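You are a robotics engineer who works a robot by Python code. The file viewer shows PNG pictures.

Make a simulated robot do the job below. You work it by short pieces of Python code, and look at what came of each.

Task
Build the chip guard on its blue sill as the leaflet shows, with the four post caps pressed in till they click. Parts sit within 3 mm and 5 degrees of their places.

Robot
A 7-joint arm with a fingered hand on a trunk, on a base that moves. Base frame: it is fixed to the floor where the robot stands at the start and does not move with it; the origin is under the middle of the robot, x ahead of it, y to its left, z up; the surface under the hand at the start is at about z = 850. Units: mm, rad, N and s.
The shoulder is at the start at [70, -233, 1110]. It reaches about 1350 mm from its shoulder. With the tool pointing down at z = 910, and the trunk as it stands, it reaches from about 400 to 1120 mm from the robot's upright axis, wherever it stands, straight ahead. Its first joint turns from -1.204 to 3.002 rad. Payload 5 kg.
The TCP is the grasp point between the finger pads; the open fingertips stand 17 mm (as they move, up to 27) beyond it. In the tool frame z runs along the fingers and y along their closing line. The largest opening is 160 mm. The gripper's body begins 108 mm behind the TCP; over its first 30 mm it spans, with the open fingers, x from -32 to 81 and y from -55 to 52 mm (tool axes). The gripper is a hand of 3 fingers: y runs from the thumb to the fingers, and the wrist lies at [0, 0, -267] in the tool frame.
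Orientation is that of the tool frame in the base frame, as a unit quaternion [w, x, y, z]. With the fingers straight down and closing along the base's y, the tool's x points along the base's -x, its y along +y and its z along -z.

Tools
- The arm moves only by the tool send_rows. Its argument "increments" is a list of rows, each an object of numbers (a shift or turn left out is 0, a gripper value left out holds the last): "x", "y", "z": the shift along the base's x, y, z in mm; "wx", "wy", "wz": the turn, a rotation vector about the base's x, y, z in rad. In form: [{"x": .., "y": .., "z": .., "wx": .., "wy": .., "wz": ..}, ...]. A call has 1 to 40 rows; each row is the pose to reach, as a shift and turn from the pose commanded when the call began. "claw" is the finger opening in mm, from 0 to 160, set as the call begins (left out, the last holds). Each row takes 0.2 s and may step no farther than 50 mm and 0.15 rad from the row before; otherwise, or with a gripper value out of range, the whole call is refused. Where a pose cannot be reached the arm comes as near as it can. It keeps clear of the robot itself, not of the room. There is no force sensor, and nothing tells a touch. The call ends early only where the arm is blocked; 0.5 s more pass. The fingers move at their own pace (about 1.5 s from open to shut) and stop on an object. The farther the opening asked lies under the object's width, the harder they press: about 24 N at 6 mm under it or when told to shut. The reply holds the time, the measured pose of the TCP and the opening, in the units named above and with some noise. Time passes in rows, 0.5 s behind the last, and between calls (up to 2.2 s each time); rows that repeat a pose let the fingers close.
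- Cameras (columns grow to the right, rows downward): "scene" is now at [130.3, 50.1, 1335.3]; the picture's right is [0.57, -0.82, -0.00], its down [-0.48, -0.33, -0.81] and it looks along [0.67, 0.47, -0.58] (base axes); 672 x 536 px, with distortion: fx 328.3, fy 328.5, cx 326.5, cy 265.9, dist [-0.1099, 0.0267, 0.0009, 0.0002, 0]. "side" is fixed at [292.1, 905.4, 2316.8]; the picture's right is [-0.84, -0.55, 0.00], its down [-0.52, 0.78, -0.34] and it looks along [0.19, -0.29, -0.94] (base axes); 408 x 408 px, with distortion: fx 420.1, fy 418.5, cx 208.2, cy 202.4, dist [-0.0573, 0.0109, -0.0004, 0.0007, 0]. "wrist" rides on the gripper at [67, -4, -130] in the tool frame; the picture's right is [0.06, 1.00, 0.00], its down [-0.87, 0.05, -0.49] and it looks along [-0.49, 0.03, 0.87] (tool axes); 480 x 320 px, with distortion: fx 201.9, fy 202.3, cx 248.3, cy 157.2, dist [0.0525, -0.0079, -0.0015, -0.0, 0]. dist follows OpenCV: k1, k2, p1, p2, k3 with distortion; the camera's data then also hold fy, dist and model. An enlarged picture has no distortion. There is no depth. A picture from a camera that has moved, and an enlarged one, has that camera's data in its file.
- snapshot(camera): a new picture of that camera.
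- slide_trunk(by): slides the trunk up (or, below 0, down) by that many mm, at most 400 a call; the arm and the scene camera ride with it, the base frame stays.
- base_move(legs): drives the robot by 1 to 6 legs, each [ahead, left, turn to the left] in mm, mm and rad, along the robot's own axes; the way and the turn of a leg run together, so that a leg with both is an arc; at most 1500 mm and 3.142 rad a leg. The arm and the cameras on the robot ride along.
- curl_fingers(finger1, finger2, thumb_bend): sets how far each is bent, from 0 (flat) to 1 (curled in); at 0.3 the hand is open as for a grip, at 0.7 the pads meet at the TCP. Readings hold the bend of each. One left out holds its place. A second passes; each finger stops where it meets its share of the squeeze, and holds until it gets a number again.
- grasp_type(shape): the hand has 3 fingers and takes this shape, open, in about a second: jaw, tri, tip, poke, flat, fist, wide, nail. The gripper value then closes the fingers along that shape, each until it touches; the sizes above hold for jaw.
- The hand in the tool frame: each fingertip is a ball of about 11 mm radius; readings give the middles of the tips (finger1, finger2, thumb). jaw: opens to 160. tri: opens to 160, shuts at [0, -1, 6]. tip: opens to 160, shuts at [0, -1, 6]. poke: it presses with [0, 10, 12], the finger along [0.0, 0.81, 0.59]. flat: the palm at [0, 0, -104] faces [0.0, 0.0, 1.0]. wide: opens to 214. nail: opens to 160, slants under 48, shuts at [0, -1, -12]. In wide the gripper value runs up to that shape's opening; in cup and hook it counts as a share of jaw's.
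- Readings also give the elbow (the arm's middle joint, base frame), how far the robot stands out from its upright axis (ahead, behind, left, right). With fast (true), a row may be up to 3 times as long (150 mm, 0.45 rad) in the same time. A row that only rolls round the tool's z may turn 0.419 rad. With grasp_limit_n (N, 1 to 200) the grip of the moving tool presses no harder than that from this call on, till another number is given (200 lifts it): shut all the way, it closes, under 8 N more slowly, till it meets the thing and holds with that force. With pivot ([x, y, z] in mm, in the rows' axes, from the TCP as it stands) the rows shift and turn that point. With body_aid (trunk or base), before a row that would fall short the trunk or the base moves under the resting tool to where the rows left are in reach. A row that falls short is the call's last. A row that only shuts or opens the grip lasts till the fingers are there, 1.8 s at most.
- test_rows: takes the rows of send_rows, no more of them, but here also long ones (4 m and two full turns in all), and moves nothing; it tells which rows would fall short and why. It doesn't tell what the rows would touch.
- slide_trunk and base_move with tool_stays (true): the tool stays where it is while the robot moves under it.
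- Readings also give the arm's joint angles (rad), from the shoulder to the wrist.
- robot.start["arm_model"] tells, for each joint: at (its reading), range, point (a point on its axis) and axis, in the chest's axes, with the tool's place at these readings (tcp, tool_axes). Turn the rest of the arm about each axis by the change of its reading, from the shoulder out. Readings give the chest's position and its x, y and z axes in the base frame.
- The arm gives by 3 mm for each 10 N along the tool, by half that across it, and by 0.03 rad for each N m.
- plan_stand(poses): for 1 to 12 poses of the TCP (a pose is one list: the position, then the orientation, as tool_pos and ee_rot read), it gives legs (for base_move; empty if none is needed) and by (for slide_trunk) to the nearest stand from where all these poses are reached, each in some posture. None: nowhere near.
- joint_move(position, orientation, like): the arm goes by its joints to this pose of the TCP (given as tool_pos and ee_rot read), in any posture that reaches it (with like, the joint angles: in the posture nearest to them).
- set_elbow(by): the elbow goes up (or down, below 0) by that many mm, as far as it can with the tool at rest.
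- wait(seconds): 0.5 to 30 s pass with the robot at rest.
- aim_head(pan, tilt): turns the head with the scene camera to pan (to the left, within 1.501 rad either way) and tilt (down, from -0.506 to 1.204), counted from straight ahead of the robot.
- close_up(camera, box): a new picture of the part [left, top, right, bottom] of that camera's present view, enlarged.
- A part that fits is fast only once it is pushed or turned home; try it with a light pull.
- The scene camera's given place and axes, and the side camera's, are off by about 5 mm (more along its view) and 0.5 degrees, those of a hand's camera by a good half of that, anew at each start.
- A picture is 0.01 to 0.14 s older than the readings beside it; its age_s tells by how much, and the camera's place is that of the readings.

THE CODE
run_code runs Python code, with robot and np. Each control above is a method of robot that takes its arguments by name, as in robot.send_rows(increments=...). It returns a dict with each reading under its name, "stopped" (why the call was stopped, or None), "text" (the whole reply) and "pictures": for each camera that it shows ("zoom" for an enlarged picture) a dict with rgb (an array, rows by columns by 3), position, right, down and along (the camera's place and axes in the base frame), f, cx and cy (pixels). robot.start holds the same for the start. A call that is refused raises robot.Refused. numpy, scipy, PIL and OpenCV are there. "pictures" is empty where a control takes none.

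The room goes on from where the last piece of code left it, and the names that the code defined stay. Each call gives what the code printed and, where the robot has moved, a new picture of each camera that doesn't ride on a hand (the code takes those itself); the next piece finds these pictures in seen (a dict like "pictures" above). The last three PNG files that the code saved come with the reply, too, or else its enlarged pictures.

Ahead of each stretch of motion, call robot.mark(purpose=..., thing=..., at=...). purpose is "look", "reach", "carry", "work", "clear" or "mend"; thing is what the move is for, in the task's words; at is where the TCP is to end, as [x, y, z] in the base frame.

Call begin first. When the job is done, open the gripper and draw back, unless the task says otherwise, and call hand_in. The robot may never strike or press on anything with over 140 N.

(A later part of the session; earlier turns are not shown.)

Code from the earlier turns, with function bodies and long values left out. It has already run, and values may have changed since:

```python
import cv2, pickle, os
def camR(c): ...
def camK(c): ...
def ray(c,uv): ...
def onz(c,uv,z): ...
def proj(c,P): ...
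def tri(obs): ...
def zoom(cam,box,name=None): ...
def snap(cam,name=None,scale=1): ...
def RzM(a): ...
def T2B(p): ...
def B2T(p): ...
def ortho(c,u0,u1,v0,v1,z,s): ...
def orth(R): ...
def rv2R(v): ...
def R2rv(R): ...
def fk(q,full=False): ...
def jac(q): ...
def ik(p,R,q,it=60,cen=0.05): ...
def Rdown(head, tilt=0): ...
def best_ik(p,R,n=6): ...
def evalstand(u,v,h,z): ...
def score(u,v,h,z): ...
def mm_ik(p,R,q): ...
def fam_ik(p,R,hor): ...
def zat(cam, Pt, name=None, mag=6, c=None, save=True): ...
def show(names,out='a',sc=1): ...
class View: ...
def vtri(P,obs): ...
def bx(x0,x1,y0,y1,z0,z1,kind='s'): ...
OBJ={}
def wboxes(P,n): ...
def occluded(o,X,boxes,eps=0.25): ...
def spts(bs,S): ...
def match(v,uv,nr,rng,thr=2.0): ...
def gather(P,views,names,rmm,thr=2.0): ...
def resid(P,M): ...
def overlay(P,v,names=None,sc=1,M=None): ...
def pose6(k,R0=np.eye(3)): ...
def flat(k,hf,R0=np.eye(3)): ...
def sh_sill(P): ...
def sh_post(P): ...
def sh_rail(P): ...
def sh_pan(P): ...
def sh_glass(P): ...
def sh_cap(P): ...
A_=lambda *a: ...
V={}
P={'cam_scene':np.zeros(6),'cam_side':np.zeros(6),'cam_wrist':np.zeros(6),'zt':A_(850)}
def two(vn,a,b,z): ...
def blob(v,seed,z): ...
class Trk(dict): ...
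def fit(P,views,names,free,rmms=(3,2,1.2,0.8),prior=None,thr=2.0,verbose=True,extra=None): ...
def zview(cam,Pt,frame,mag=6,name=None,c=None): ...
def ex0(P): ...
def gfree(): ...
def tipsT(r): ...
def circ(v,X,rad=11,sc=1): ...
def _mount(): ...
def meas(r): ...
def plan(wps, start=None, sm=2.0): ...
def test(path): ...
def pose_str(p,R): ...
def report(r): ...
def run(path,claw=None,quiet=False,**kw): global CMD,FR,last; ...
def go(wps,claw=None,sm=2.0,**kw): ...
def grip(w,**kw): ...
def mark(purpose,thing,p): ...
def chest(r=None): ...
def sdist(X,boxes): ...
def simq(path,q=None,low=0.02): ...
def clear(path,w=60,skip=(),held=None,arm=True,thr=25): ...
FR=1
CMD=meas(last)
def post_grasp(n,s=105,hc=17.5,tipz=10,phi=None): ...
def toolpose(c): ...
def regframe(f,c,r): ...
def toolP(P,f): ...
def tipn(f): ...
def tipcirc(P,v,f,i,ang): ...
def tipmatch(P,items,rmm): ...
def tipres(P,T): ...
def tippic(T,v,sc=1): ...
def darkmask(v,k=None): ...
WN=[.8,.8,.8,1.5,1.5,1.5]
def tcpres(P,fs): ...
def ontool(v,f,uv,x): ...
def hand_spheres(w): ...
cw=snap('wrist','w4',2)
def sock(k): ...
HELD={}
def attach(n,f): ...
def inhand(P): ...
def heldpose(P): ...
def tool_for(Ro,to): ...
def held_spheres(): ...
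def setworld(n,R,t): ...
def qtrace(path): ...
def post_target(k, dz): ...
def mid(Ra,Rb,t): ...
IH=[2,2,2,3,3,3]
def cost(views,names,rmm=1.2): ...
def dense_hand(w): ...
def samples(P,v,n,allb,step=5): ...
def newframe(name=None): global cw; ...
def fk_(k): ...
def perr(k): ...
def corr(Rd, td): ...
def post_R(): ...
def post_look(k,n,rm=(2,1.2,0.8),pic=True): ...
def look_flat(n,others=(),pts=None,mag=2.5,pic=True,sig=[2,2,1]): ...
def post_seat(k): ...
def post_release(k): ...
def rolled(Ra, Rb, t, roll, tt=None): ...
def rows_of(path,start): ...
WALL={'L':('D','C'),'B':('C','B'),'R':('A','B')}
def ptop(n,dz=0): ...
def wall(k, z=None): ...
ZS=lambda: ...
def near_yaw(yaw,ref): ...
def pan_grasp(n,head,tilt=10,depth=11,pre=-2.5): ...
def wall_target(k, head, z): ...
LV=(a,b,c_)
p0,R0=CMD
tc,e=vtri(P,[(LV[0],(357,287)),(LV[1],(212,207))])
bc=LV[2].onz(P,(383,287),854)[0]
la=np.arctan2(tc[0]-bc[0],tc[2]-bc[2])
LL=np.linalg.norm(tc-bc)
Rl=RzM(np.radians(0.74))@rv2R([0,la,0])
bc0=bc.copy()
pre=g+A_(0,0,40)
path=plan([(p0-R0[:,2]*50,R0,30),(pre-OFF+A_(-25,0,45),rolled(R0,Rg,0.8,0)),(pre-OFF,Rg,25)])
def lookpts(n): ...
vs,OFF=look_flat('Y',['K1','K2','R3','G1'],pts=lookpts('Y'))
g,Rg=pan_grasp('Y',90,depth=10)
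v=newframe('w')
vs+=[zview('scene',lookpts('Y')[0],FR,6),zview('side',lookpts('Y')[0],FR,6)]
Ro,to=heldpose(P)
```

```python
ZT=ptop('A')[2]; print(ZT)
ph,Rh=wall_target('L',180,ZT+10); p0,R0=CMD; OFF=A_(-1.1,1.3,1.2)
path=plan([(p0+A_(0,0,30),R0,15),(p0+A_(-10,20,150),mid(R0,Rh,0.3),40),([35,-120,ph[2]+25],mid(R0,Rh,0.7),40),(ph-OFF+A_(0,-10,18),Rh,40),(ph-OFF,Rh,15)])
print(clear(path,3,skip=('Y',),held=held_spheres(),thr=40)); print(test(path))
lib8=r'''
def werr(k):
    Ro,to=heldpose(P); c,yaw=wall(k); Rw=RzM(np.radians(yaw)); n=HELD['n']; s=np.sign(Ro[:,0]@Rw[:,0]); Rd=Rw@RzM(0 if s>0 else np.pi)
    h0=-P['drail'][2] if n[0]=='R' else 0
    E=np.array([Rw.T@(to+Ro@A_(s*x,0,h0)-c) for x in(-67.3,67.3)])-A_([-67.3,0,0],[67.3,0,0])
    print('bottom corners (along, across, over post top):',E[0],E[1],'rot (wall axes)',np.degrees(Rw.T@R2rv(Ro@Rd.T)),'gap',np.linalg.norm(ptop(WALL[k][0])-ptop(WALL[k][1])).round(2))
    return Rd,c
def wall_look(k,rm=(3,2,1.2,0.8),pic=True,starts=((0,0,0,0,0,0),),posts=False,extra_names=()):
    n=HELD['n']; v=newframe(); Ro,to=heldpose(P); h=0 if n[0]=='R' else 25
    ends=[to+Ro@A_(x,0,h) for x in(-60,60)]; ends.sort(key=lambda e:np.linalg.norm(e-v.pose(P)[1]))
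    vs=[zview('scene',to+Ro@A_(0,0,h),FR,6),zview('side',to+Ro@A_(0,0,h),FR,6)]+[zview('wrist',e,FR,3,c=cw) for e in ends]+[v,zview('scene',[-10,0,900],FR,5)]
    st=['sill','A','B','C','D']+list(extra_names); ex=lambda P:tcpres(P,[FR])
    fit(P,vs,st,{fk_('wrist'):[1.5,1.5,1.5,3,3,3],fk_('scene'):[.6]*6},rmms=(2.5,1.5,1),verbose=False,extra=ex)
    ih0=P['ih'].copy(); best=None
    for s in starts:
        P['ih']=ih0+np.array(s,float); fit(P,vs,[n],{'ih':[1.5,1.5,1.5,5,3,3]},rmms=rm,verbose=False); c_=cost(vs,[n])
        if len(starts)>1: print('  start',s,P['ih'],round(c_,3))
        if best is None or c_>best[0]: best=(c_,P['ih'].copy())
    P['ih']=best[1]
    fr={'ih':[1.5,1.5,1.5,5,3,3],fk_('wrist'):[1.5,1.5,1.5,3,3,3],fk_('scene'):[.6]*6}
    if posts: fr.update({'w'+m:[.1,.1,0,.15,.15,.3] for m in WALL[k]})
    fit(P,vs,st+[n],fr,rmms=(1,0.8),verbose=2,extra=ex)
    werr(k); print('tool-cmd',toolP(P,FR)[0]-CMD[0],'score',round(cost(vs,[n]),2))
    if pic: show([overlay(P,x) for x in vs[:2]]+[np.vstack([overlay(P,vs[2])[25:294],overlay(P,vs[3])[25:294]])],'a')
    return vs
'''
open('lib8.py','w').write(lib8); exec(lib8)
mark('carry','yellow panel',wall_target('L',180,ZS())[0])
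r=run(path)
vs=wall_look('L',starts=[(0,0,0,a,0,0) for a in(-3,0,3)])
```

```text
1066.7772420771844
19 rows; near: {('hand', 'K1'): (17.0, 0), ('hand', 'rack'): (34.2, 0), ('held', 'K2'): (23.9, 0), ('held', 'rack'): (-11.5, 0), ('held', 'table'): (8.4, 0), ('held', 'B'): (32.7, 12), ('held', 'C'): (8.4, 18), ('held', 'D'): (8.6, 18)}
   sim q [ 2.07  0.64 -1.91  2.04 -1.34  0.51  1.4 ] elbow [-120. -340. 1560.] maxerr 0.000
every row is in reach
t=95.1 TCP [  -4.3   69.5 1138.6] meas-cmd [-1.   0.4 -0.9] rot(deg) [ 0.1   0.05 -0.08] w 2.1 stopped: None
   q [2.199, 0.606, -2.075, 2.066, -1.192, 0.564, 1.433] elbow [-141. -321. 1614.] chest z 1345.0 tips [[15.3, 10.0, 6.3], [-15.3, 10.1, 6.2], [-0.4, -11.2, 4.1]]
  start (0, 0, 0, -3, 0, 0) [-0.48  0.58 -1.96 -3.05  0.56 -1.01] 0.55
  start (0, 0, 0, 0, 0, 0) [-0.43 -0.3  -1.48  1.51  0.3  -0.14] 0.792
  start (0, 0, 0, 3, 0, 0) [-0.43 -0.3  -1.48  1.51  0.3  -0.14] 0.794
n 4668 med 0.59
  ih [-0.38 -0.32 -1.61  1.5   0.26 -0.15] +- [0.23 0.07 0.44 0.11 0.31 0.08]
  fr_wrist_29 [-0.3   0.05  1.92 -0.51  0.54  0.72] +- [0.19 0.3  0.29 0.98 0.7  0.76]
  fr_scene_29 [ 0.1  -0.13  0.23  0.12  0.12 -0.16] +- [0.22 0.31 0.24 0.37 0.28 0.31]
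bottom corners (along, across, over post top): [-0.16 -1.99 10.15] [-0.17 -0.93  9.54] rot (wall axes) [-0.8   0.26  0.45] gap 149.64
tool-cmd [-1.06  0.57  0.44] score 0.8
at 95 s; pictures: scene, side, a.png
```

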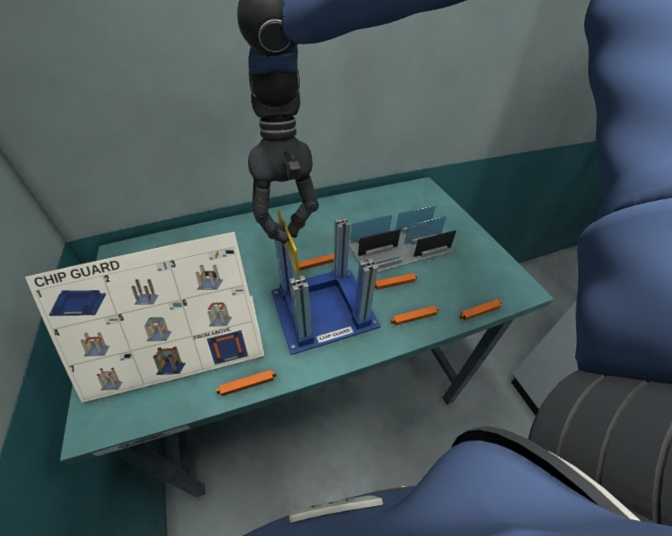

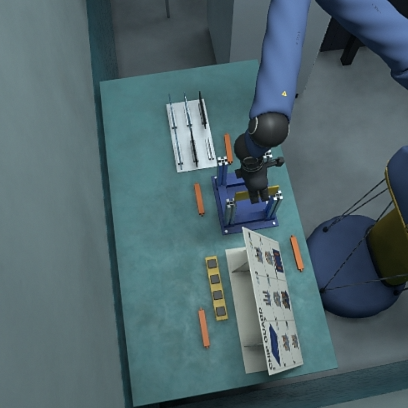

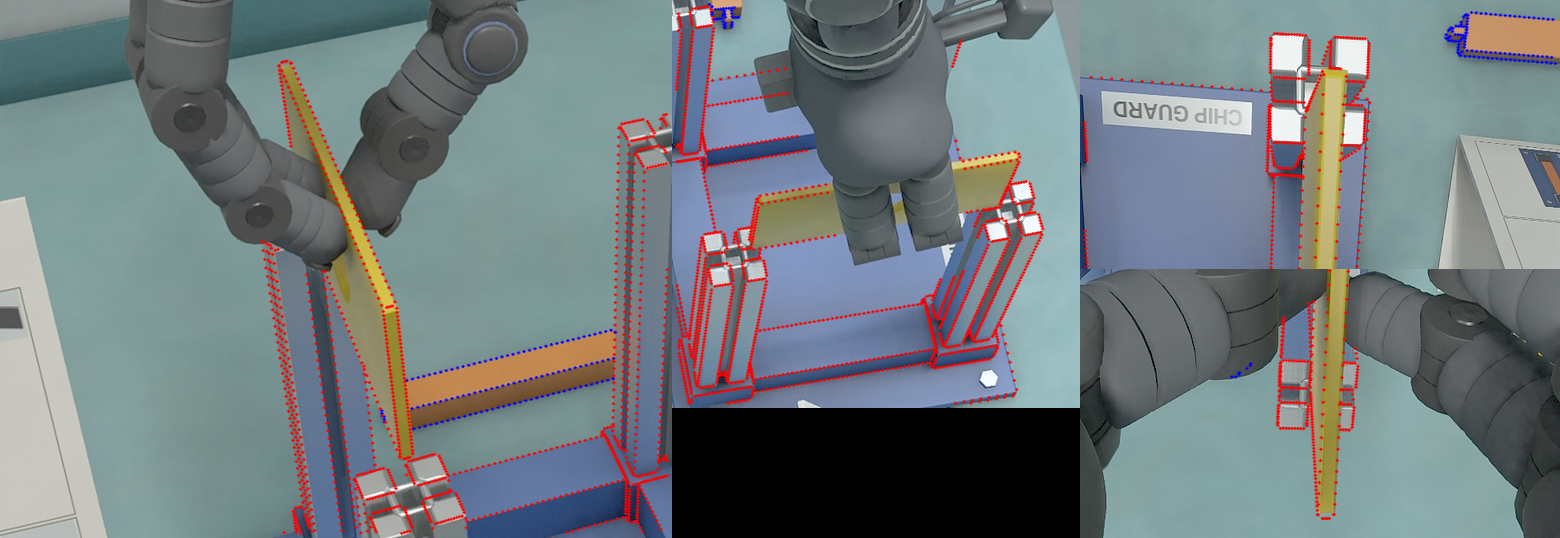

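```python
p,R=toolP(P,FR)
hv=zview('side',p+R@A_(20,0,-140),FR,6); show([overlay(P,hv,names=['sill'],sc=2)],'b')
def ontooly(v,uv,y):
    o,d=v.ray(P,uv); o=R.T@(o-p); d=d@R; return o+d*((y-o[1])/d[:,1])[:,None]
for y in(0,12): print(ontooly(vs[1],np.array([(755,65),(765,108),(790,52),(797,100),(1010,38),(1048,25),(1000,5)])-A_(672,0),y))
Rd,c=werr('L'); pc,Rc_=corr(Rd,A_(c[0],c[1],ZS()+0.4))
print(clear([(pc+toolP(P,FR)[0]-CMD[0]+A_(0,0,d),Rc_) for d in range(180,-1,-10)],24,skip=('Y',),thr=40))
```

```text
[[ -49.14    0.   -164.8 ]
 [ -49.93    0.   -118.9 ]
 [ -32.65    0.   -169.12]
 [ -34.7     0.   -119.17]
 [  65.76    0.   -129.91]
 [  83.36   -0.   -133.75]
 [  62.14    0.   -165.04]]
[[ -48.71   12.   -188.93]
 [ -49.48   12.   -144.14]
 [ -32.61   12.   -193.15]
 [ -34.61   12.   -144.4 ]
 [  63.45   12.   -154.88]
 [  80.62   12.   -158.63]
 [  59.91   12.   -189.17]]
bottom corners (along, across, over post top): [-0.16 -1.99 10.15] [-0.17 -0.93  9.54] rot (wall axes) [-0.8   0.26  0.45] gap 149.64
19 rows; near: {('hand', 'C'): (5.4, 18), ('hand', 'D'): (13.1, 18), ('hand', 'leaf'): (28.7, 14)}
   sim q [ 1.94  0.58 -2.18  2.04 -1.04  0.27  1.42] elbow [ -78. -312. 1498.] maxerr 0.000
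at 95 s; pictures: b.png
```

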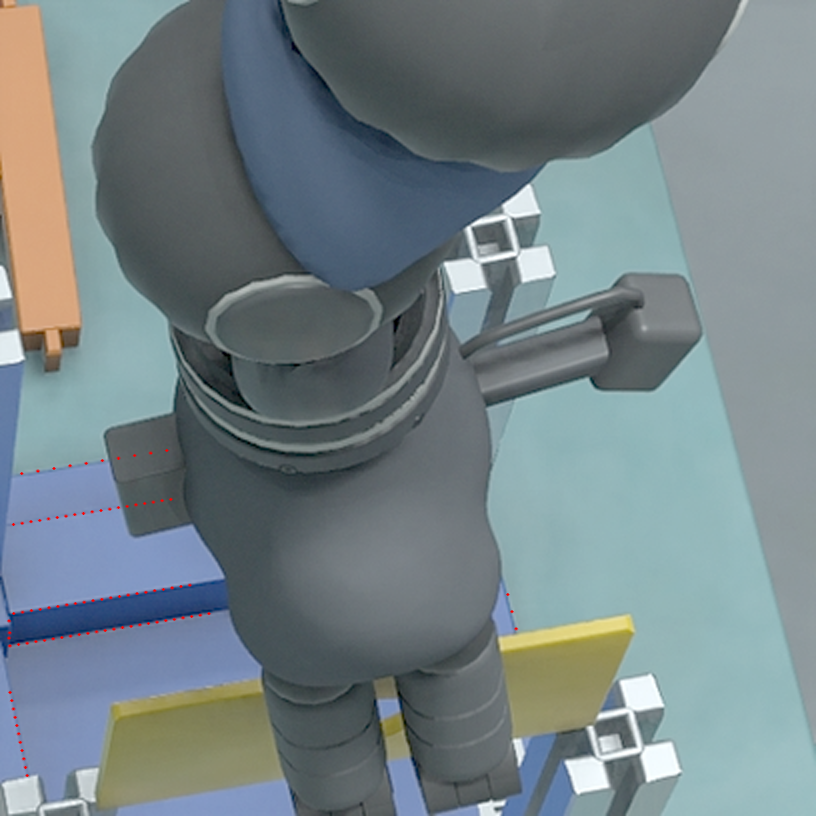

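```python
im=(np.sqrt(V['d2_hand'].rgb/255.)*255).astype(np.uint8)[100:200,140:240]
show([cv2.resize(im,None,fx=6,fy=6,interpolation=cv2.INTER_CUBIC)],'b')
def trayT(v,f,uv):
    p,R=toolP(P,f); o,d=v.ray(P,uv); return R.T@(o-p),(d@R)
for y in(-5,0,5,10,15):
    o,d=trayT(hv,FR,np.array([(106,432),(118,478),(132,535)])/2); print(y,(o+d*((y-o[1])/d[:,1])[:,None]).round(0).tolist())
for x in(-49,-33):
    o,d=trayT(V['d2_hand'],2,[(171,133),(202,132),(203,158),(172,160)]); print(x,(o+d*((x-o[0])/d[:,0])[:,None]).round(0).tolist())
```

```text
-5 [[-49.0, -5.0, -160.0], [-49.0, -5.0, -136.0], [-49.0, -5.0, -104.0]]
0 [[-49.0, 0.0, -170.0], [-49.0, 0.0, -146.0], [-49.0, 0.0, -115.0]]
5 [[-48.0, 5.0, -180.0], [-49.0, 5.0, -156.0], [-49.0, 5.0, -125.0]]
10 [[-48.0, 10.0, -190.0], [-48.0, 10.0, -166.0], [-49.0, 10.0, -136.0]]
15 [[-48.0, 15.0, -200.0], [-48.0, 15.0, -177.0], [-49.0, 15.0, -147.0]]
-49 [[-49.0, -8.0, -155.0], [-49.0, 7.0, -198.0], [-49.0, 19.0, -194.0], [-49.0, 5.0, -150.0]]
-33 [[-33.0, -24.0, -110.0], [-33.0, -8.0, -155.0], [-33.0, 4.0, -151.0], [-33.0, -11.0, -106.0]]
at 95 s; pictures: b.png
```

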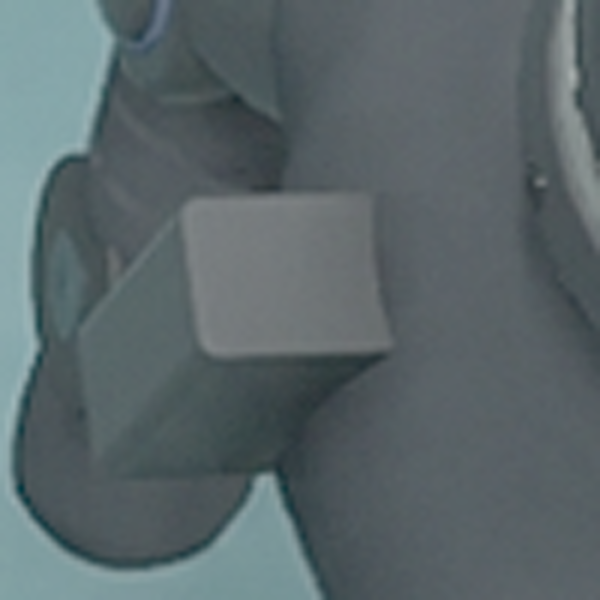

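```python
def wall_enter(k,depth=15,thing='panel'):
    Rd,c=werr(k); h0=P['drail'][2] if HELD['n'][0]=='R' else 0
    pc,Rc_=corr(Rd,c+A_(0,0,h0))
    return go([(pc+A_(0,0,4),Rc_,4),(pc+A_(0,0,-5),Rc_,4.5),(pc+A_(0,0,-depth),Rc_,8)],sm=1.0)
r=wall_enter('L')
vs=wall_look('L',rm=(2,1.2,0.8))
```

```text
bottom corners (along, across, over post top): [-0.16 -1.99 10.15] [-0.17 -0.93  9.54] rot (wall axes) [-0.8   0.26  0.45] gap 149.64
t=96.7 TCP [  -3.5   70.4 1115. ] meas-cmd [-0.1  0.7  0.3] rot(deg) [0.01 0.02 0.05] w 2.1 stopped: None
   q [2.161, 0.616, -2.077, 2.077, -1.171, 0.515, 1.445] elbow [-135. -323. 1597.] chest z 1345.0 tips [[15.3, 10.0, 6.3], [-15.3, 10.1, 6.2], [-0.4, -11.2, 4.1]]
n 4947 med 0.6
  ih [-0.28 -0.31 -1.41  1.58  0.38 -0.1 ] +- [0.26 0.07 0.44 0.12 0.35 0.08]
  fr_wrist_30 [-0.05  0.04 -1.71 -0.62  0.08  1.02] +- [0.18 0.27 0.25 0.96 0.73 0.69]
  fr_scene_30 [ 0.07 -0.16  0.11  0.    0.19  0.07] +- [0.22 0.3  0.24 0.36 0.27 0.32]
bottom corners (along, across, over post top): [  0.62   0.08 -14.77] [  0.62   0.22 -14.86] rot (wall axes) [-0.16  0.04  0.06] gap 149.64
tool-cmd [-0.28  0.88  0.82] score 0.79
at 97 s; pictures: scene, side, a.png
```

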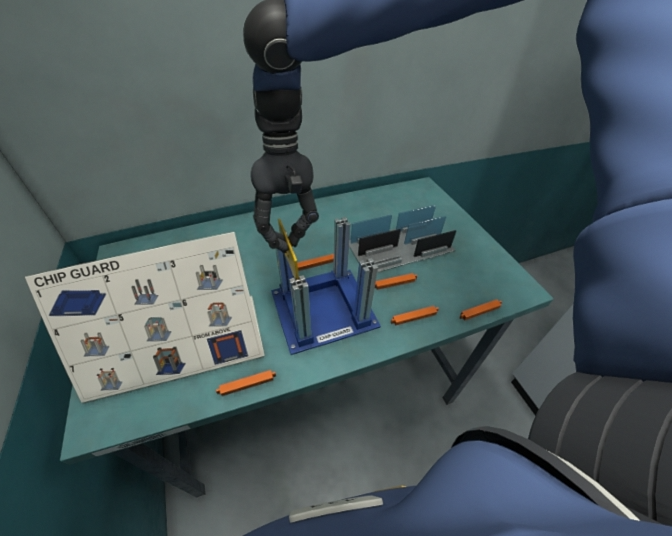

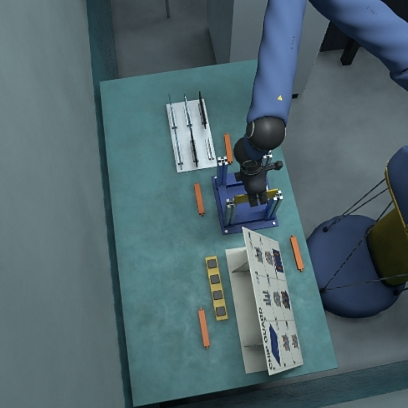

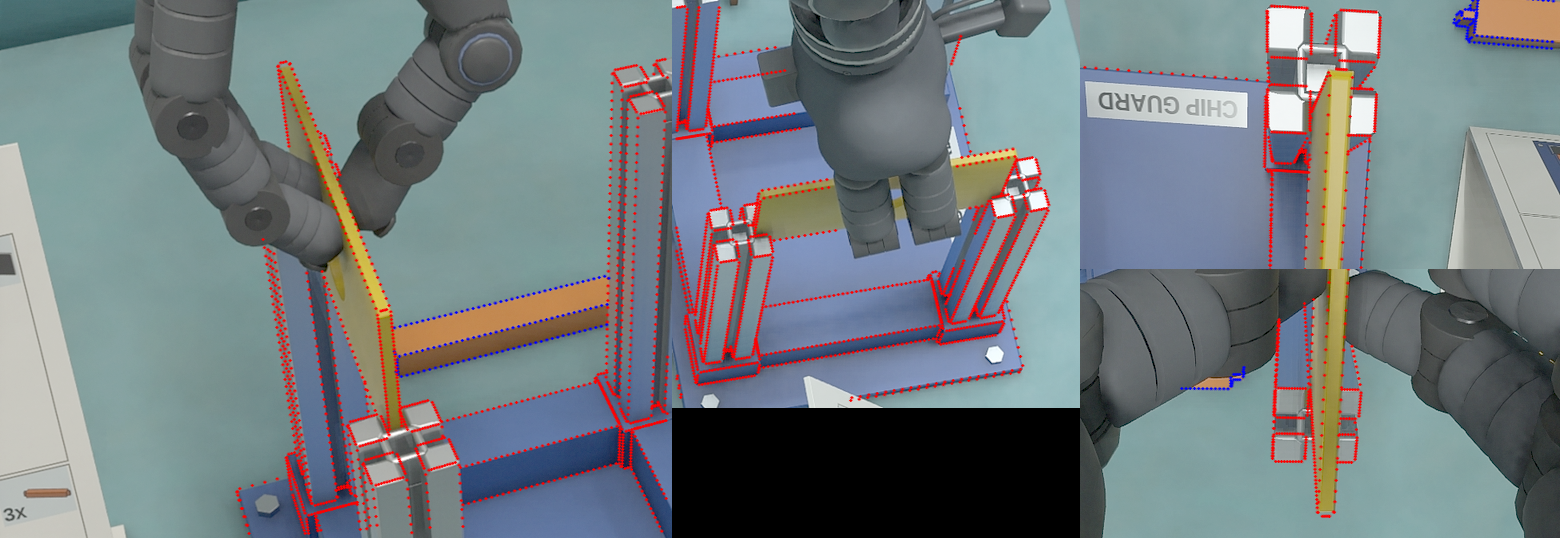

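```python
def wall_down(k,z,v=20):
    Rd,c=werr(k); c2,_=wall(k,z); pc,Rc_=corr(Rd,c2)
    return go([(pc+A_(0,0,10),Rc_,v),(pc,Rc_,6)],sm=1.5)
r=wall_down('L',ZS()+0.4+3)
vs=wall_look('L',rm=(2,1.2,0.8)); print('over sill',heldpose(P)[1][2]-ZS())
```

```text
bottom corners (along, across, over post top): [  0.62   0.08 -14.77] [  0.62   0.22 -14.86] rot (wall axes) [-0.16  0.04  0.06] gap 149.64
t=99.2 TCP [ -5.8  70.6 951.6] meas-cmd [-1.4  1.4  2.2] rot(deg) [0.01 0.11 0.2 ] w 2.2 stopped: None
   q [1.939, 0.592, -2.162, 2.058, -1.056, 0.269, 1.431] elbow [ -82. -312. 1505.] chest z 1344.4 tips [[15.3, 10.0, 6.3], [-15.1, 9.3, 6.4], [-0.4, -11.2, 4.1]]
n 5057 med 0.59
  ih [ 0.7  -0.43 -0.98  1.54  0.76  0.07] +- [0.71 0.08 0.47 0.14 0.62 0.09]
  fr_wrist_31 [ 0.08  1.32 -0.1  -4.52 -0.67 -0.73] +- [0.16 0.23 0.19 1.08 0.86 0.55]
  fr_scene_31 [-0.27 -0.36 -0.29  0.23 -0.19 -0.15] +- [0.22 0.3  0.25 0.36 0.28 0.35]
bottom corners (along, across, over post top): [  -2.43   -0.12 -179.36] [  -2.43   -0.58 -180.69] rot (wall axes) [-0.09  0.57 -0.2 ] gap 149.64
tool-cmd [-0.84  0.86  1.19] score 0.8
over sill 3.5159471709880563
at 99 s; pictures: scene, side, a.png
```

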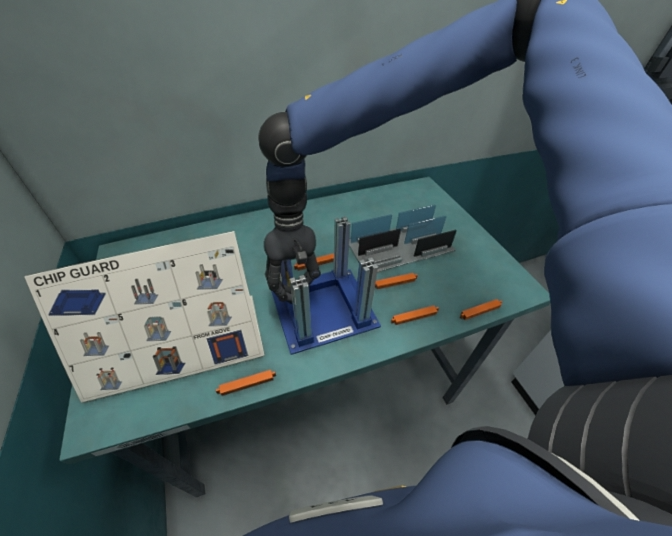

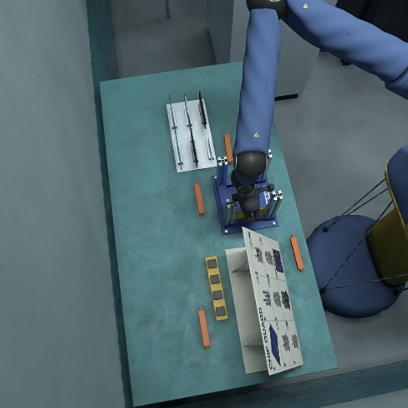

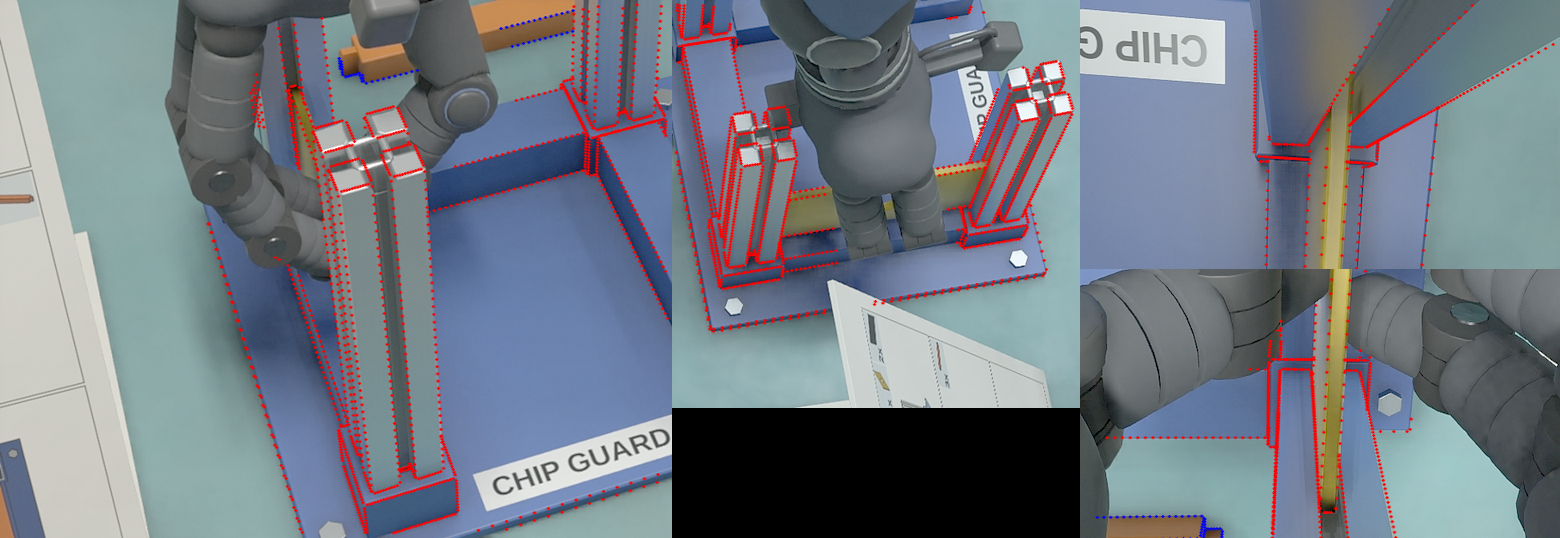

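```python
def wall_release(k,z,w=24,thing='panel'):
    n=HELD['n']; Rd,c=werr(k); c2,_=wall(k,z)
    mark('clear',thing,A_(CMD[0][0],CMD[0][1],max(CMD[0][2]+30,1105)))
    r=grip(w); setworld(n,Rd,c2); HELD.clear(); return n
wall_release('L',ZS()+0.4,thing='yellow panel')
p0,R0=CMD; g,Rg=pan_grasp('K1',90,tilt=2,depth=10,pre=-3.5); OFF=A_(-1.0,1.3,1.2)
up=A_(p0[0],p0[1],1115)
path=plan([(p0+A_(0,0,30),R0,25),(up,R0,42),([75,-120,1135],mid(R0,Rg,0.6)),(g-OFF+A_(0,0,110),Rg),(g-OFF+A_(0,0,25),Rg,40),(g-OFF,Rg,14)])
print(clear(path,24,thr=30)); print(test(path))
```

```text
bottom corners (along, across, over post top): [  -2.43   -0.12 -179.36] [  -2.43   -0.58 -180.69] rot (wall axes) [-0.09  0.57 -0.2 ] gap 149.64
t=100.4 TCP [ -5.4  70.7 951.4] meas-cmd [-1.1  1.5  2. ] rot(deg) [0.01 0.11 0.2 ] w 25.0 stopped: None
   q [1.939, 0.59, -2.162, 2.056, -1.056, 0.269, 1.431] elbow [ -82. -312. 1505.] chest z 1344.3 tips [[14.6, 21.6, 6.1], [-14.3, 22.1, 5.7], [0.4, -23.9, 4.8]]
22 rows; near: {('hand', 'C'): (9.5, 0), ('hand', 'D'): (21.2, 0), ('hand', 'Y'): (9.6, 0), ('hand', 'K1'): (8.8, 20), ('hand', 'G1'): (7.5, 21)}
   sim q [ 1.93  0.95 -2.26  1.74 -1.08  0.12  2.36] elbow [-196. -473. 1444.] maxerr 0.000
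every row is in reach
at 100 s; pictures: scene, side
```

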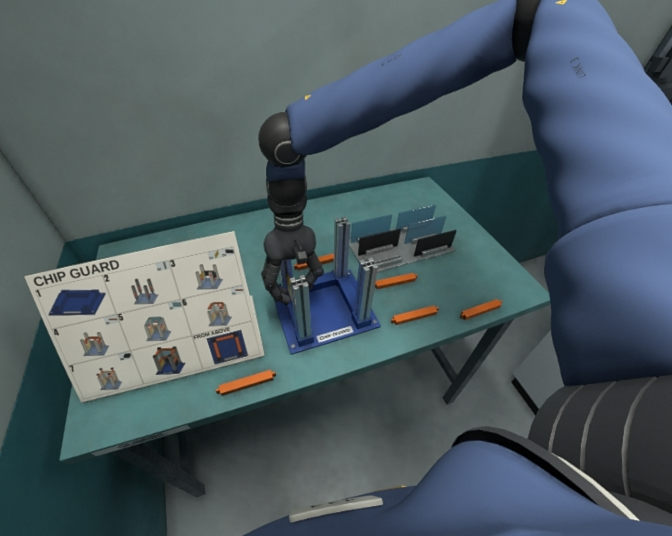

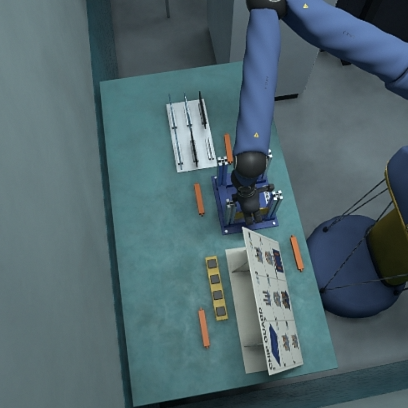

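```python
mark('reach','black panel',g)
r=run(path)
def part_check(n,pic=True,sig=[.7,.7,2,1,1,1]):
    R,t=OBJ[n][1](P); m=t+R@A_(0,0,0 if n[0]=='R' else 35)
    vs=[zview('scene',m,FR,6),zview('side',m,FR,6),zview('scene',[-10,0,900],FR,5)]
    fit(P,vs,['sill','A','B','C','D'],{fk_('scene'):[.6]*6},rmms=(2,1),verbose=False)
    old=P['w'+n].copy(); fit(P,vs,[n],{'w'+n:sig},rmms=(3,2,1.2,0.8),verbose=False)
    print(n,'shift from its place',P['w'+n]-old,'score',round(cost(vs,[n]),2))
    if pic: show([overlay(P,x) for x in vs[:2]],'b')
vs,off=look_flat('K1',['G1','K2','G2'],pts=lookpts('K1')); print('tool - grasp',toolP(P,FR)[0]-pan_grasp('K1',90,tilt=2,depth=10,pre=-3.5)[0])
part_check('Y')
```

```text
t=105.2 TCP [ 148.4 -233.9  919.9] meas-cmd [-1.7  1.1  0.1] rot(deg) [-0.05  0.09  0.16] w 25.5 stopped: None
   q [1.897, 0.965, -2.194, 1.752, -1.126, 0.094, 2.353] elbow [-202. -472. 1440.] chest z 1346.5 tips [[14.6, 21.6, 6.1], [-14.3, 22.1, 5.7], [0.4, -23.9, 4.8]]
n 568 med 0.68
  fr_wrist_33 [-0.29 -1.23  0.06 -0.93 -1.69  0.16] +- [0.31 0.37 0.3  1.68 1.46 1.19]
  K1 [ 149.55 -233.58   90.59] +- [0.15 0.29 0.1 ]
moved [ 0.15 -0.13 -0.08] tool-cmd [-1.03  0.44  0.58] [-0.02  0.01  0.23] score 0.75
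tool - grasp [-0.19 -0.74 -0.62]
Y shift from its place [ 0.36  0.07  1.39  0.46 -0.33  0.2 ] score 0.8
at 105 s; pictures: scene, side, a.png, b.png
```

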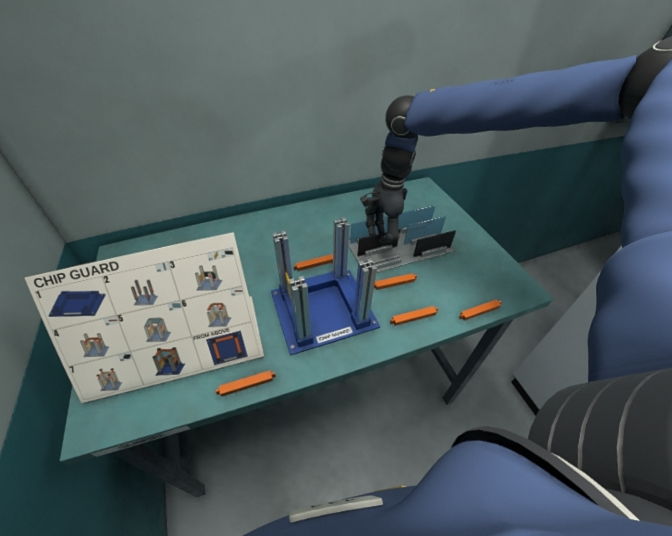

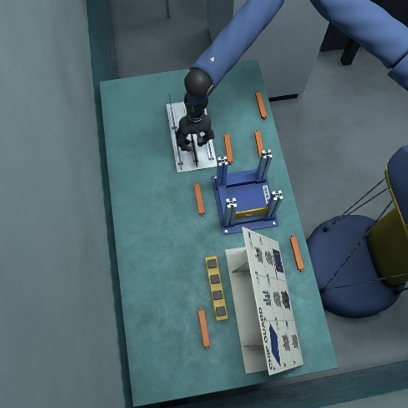

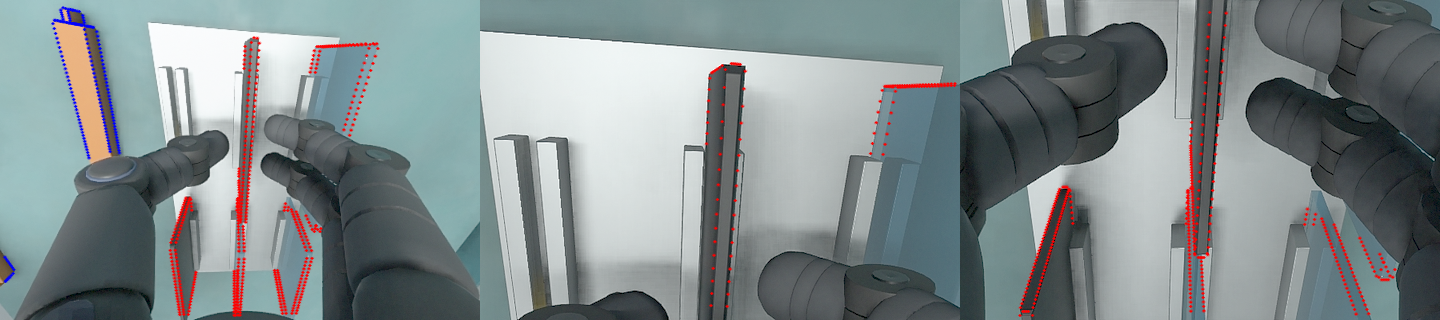

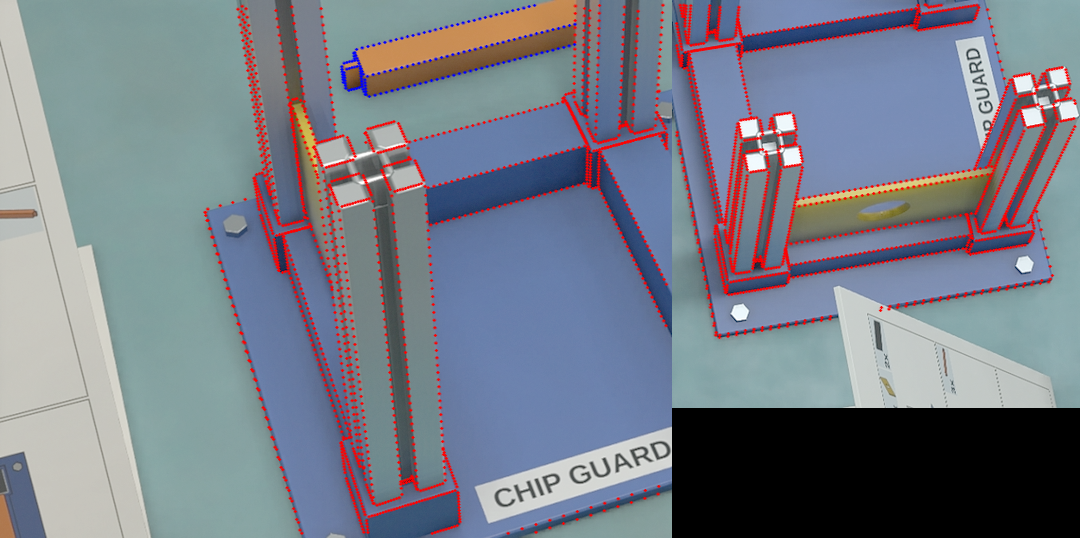

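```python
def pick_close(n,others,ih=(0,0,0,0,0,0)):
    r=run([CMD]*2,0)
    v=newframe(); vs=[v]+[zview('wrist',x,FR,2.5,c=cw) for x in lookpts(n)]
    fit(P,vs,others,{fk_('wrist'):WN},rmms=(2,1),verbose=False,extra=lambda P:tcpres(P,[FR]))
    attach(n,FR); fit(P,vs,[n],{'ih':[1,1,1,2,1,1.5]},rmms=(2,1.2,0.8)); print('score',round(cost(vs,[n]),2))
    show([overlay(P,x) for x in vs],'b'); P['ih']+=np.array(ih,float)
    return r
pick_close('K1',['G1','K2','G2','R3'],ih=(0,0,-0.7,0.3,0,0))
ph,Rh=wall_target('B',90,ZT+10); p0,R0=CMD; OFF=A_(-0.9,0.8,0.7)
path=plan([(p0+A_(0,0,30),R0,15),(p0+A_(-10,15,170),mid(R0,Rh,0.3),40),([110,-130,ph[2]+28],mid(R0,Rh,0.7),40),(ph-OFF+A_(0,-5,18),Rh,40),(ph-OFF,Rh,15)])
print(clear(path,3,skip=('K1',),held=held_spheres(),thr=40)); print(test(path))
```

```text
t=106.9 TCP [ 148.6 -233.9  919.7] meas-cmd [-1.5  1.  -0.1] rot(deg) [-0.05  0.09  0.16] w 1.8 stopped: None
   q [1.897, 0.965, -2.194, 1.752, -1.126, 0.094, 2.353] elbow [-202. -472. 1440.] chest z 1346.5 tips [[14.5, 10.7, 5.6], [-15.5, 9.7, 5.8], [-0.1, -12.1, 3.6]]
n 219 med 0.86
  ih [-0.25 -0.84  0.52 -0.63  0.31  0.49] +- [0.27 0.09 0.77 0.21 0.63 0.11]
score 0.81
15 rows; near: {('hand', 'G1'): (15.2, 0), ('hand', 'rack'): (34.1, 0), ('held', 'G2'): (24.6, 0), ('held', 'rack'): (-11.5, 0), ('held', 'table'): (8.3, 0), ('held', 'B'): (9.5, 14), ('held', 'C'): (9.0, 14)}
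   sim q [ 2.12  0.74 -1.98  2.02 -1.33  0.3   2.83] elbow [-155. -388. 1560.] maxerr 0.000
every row is in reach
at 107 s; pictures: scene, side, b.png
```

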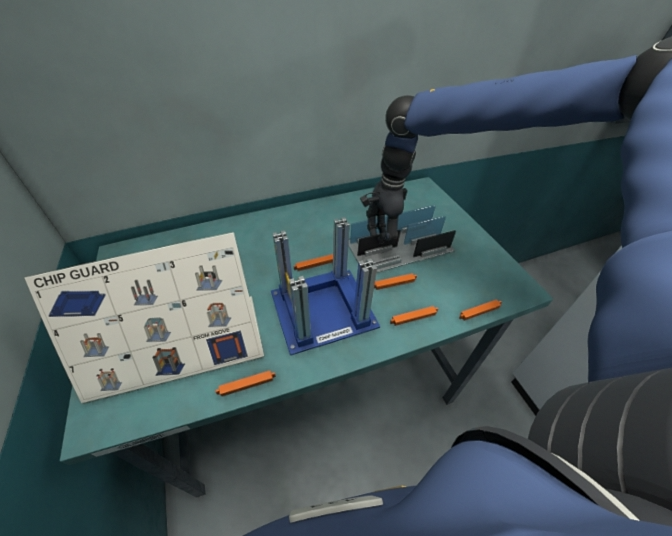

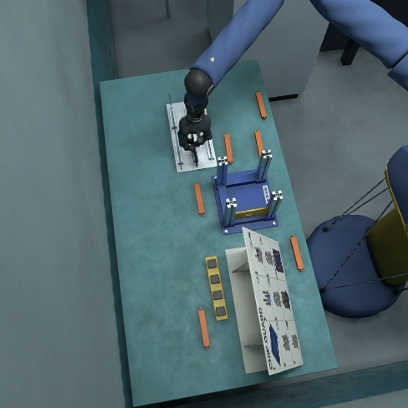

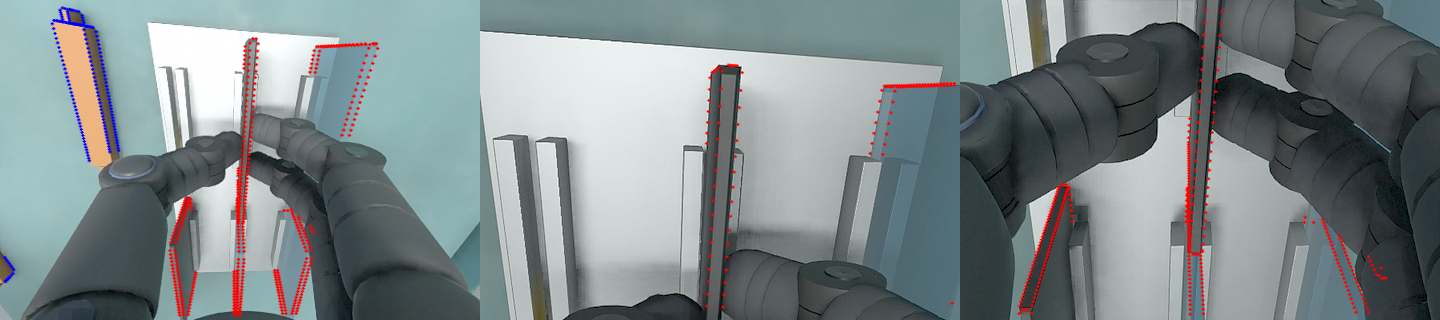

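```python
mark('carry','black panel',wall_target('B',90,ZS())[0])
r=run(path)
vs=wall_look('B',starts=[(0,0,0,a,0,0) for a in(-2,0,2)])
print(test(plan([(CMD[0]+A_(0,0,-195),None)])))
```

```text
t=110.2 TCP [  71.6   -5.2 1141.9] meas-cmd [-1.5  0.3  1.8] rot(deg) [ 0.16  0.05 -0.18] w 1.0 stopped: None
   q [2.21, 0.716, -2.094, 2.044, -1.239, 0.333, 2.861] elbow [-171. -372. 1598.] chest z 1344.0 tips [[14.5, 10.7, 5.6], [-15.5, 9.7, 5.8], [-0.1, -12.1, 3.6]]
  start (0, 0, 0, -2, 0, 0) [-0.15 -1.05  0.89  0.25  0.76  1.1 ] 0.773
  start (0, 0, 0, 0, 0, 0) [-0.15 -1.05  0.89  0.25  0.76  1.1 ] 0.775
  start (0, 0, 0, 2, 0, 0) [-0.15 -1.05  0.88  0.26  0.76  1.1 ] 0.776
n 4069 med 0.59
  ih [-0.16 -1.05  0.95  0.29  0.78  1.08] +- [0.17 0.08 0.34 0.13 0.17 0.09]
  fr_wrist_35 [ 0.15 -1.11 -1.7   4.5  -0.6   0.38] +- [0.22 0.25 0.29 0.69 0.86 0.83]
  fr_scene_35 [-0.22 -0.11 -0.04  0.08 -0.2  -0.02] +- [0.25 0.32 0.24 0.4  0.32 0.31]
bottom corners (along, across, over post top): [-0.02  0.06  9.61] [-0.03 -1.47  8.51] rot (wall axes) [-0.67  0.47 -0.65] gap 149.95
tool-cmd [-0.76  0.22  1.41] score 0.78
every row is in reach
at 110 s; pictures: scene, side, a.png
```

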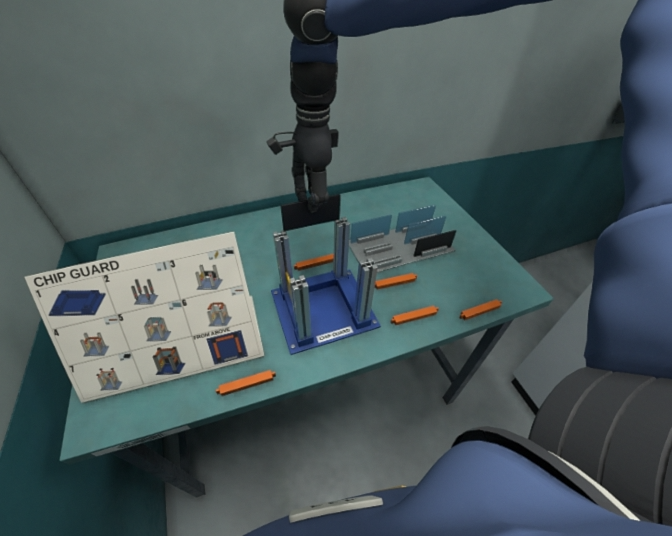

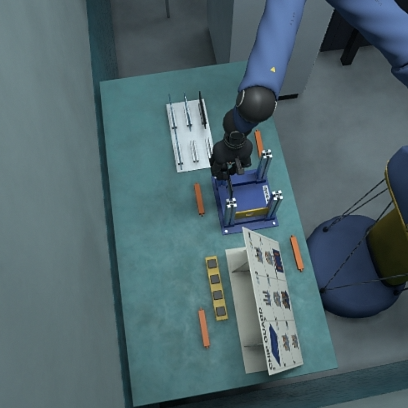

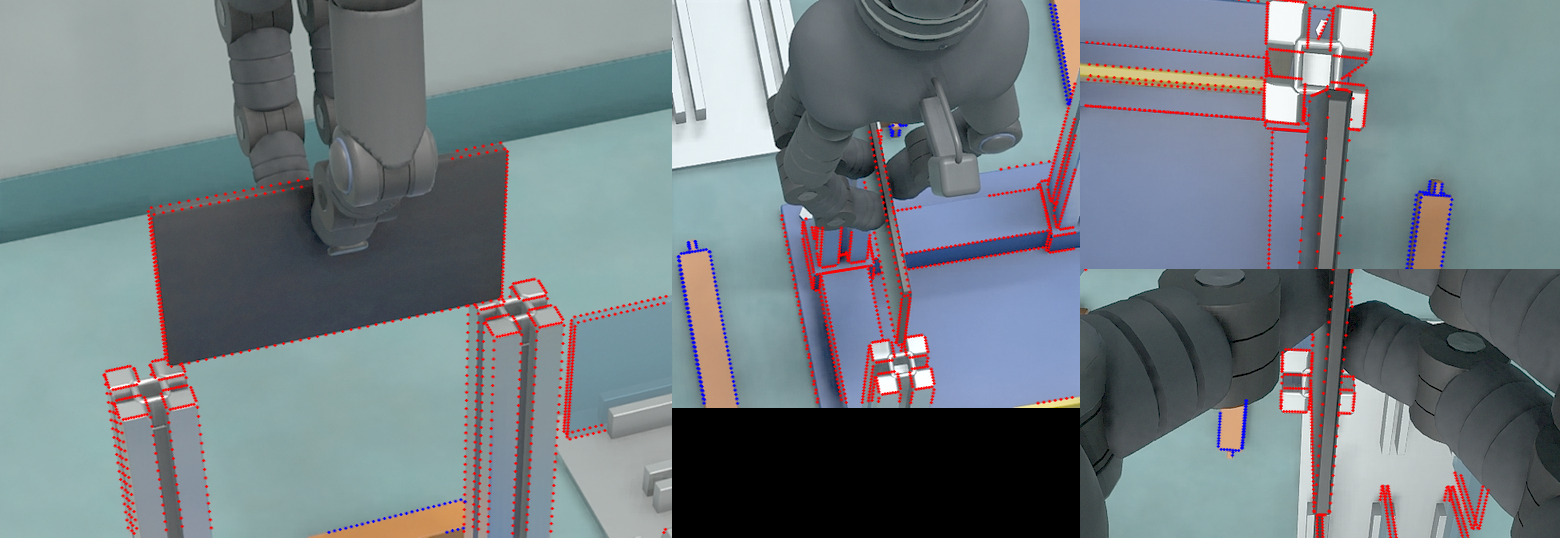

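```python
def wall_in(k,zfinal,depth=15,v=20):
    r=wall_enter(k,depth); ih0=P['ih'].copy()
    vs=wall_look(k,rm=(2,1.2,0.8)); Ro,to=heldpose(P); h0=P['drail'][2] if HELD['n'][0]=='R' else 0
    d=wall(k)[0][2]-(to[2]-h0); off=toolP(P,FR)[0]-CMD[0]
    ok=(not r['stopped']) and abs(d-depth)<2 and abs(Ro[2,0])<0.02 and cost(vs,[HELD['n']])>0.55 and off[2]<3
    print('entered',ok,round(d,1))
    if not ok: return False
    r=wall_down(k,zfinal,v)
    vs=wall_look(k,rm=(2,1.2,0.8)); print('over its place',heldpose(P)[1][2]-zfinal)
    return True
wall_in('B',ZS()+0.4-0.5)
```

```text
bottom corners (along, across, over post top): [-0.02  0.06  9.61] [-0.03 -1.47  8.51] rot (wall axes) [-0.67  0.47 -0.65] gap 149.95
t=111.8 TCP [  72.4   -3.5 1117.5] meas-cmd [-0.7  1.5  1.5] rot(deg) [0.11 0.12 0.23] w 1.0 stopped: None
   q [2.185, 0.71, -2.114, 2.056, -1.215, 0.286, 2.859] elbow [-161. -371. 1589.] chest z 1344.0 tips [[14.5, 10.7, 5.6], [-15.5, 9.7, 5.8], [-0.1, -12.1, 3.6]]
n 4224 med 0.57
  ih [-0.34 -1.05  0.62  0.33  0.77  1.08] +- [0.17 0.08 0.31 0.14 0.19 0.09]
  fr_wrist_36 [-0.54 -0.36  0.46  0.99  0.73  1.23] +- [0.18 0.22 0.23 0.67 0.72 0.7 ]
  fr_scene_36 [-0.17 -0.16 -0.07  0.1  -0.11  0.18] +- [0.25 0.32 0.23 0.39 0.31 0.31]
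bottom corners (along, across, over post top): [ -0.27  -0.47 -15.  ] [ -0.27   0.12 -15.  ] rot (wall axes) [-0.15  0.    0.25] gap 149.95
tool-cmd [-0.75  0.68  1.09] score 0.77
entered True 15.0
bottom corners (along, across, over post top): [ -0.27  -0.47 -15.  ] [ -0.27   0.12 -15.  ] rot (wall axes) [-0.15  0.    0.25] gap 149.95
t=114.6 TCP [ 71.8  -4.3 948.6] meas-cmd [-1.2  1.1  1.4] rot(deg) [-0.11 -0.08  0.47] w 0.9 stopped: None
   q [1.915, 0.71, -2.129, 2.035, -1.129, 0.023, 2.841] elbow [-111. -369. 1475.] chest z 1344.6 tips [[14.5, 10.7, 5.6], [-15.5, 9.7, 5.8], [-0.1, -12.1, 3.6]]
n 4665 med 0.56
  ih [-0.58 -0.84  0.67  0.36 -0.24  1.99] +- [1.22 0.15 0.41 0.19 0.34 0.19]
  fr_wrist_37 [-1.1   0.32 -0.42  0.07 -1.79  2.05] +- [0.27 0.47 0.29 1.85 1.36 1.33]
  fr_scene_37 [-0.31 -0.12 -0.11  0.05 -0.21 -0.19] +- [0.21 0.29 0.21 0.35 0.26 0.3 ]
bottom corners (along, across, over post top): [   1.22    1.18 -184.33] [   1.19   -0.24 -181.75] rot (wall axes) [ 0.17 -1.1  -0.6 ] gap 149.95
tool-cmd [-0.59  0.96  1.9 ] score 0.77
over its place 0.7670517367986349
at 115 s; pictures: scene, side, a.png
```

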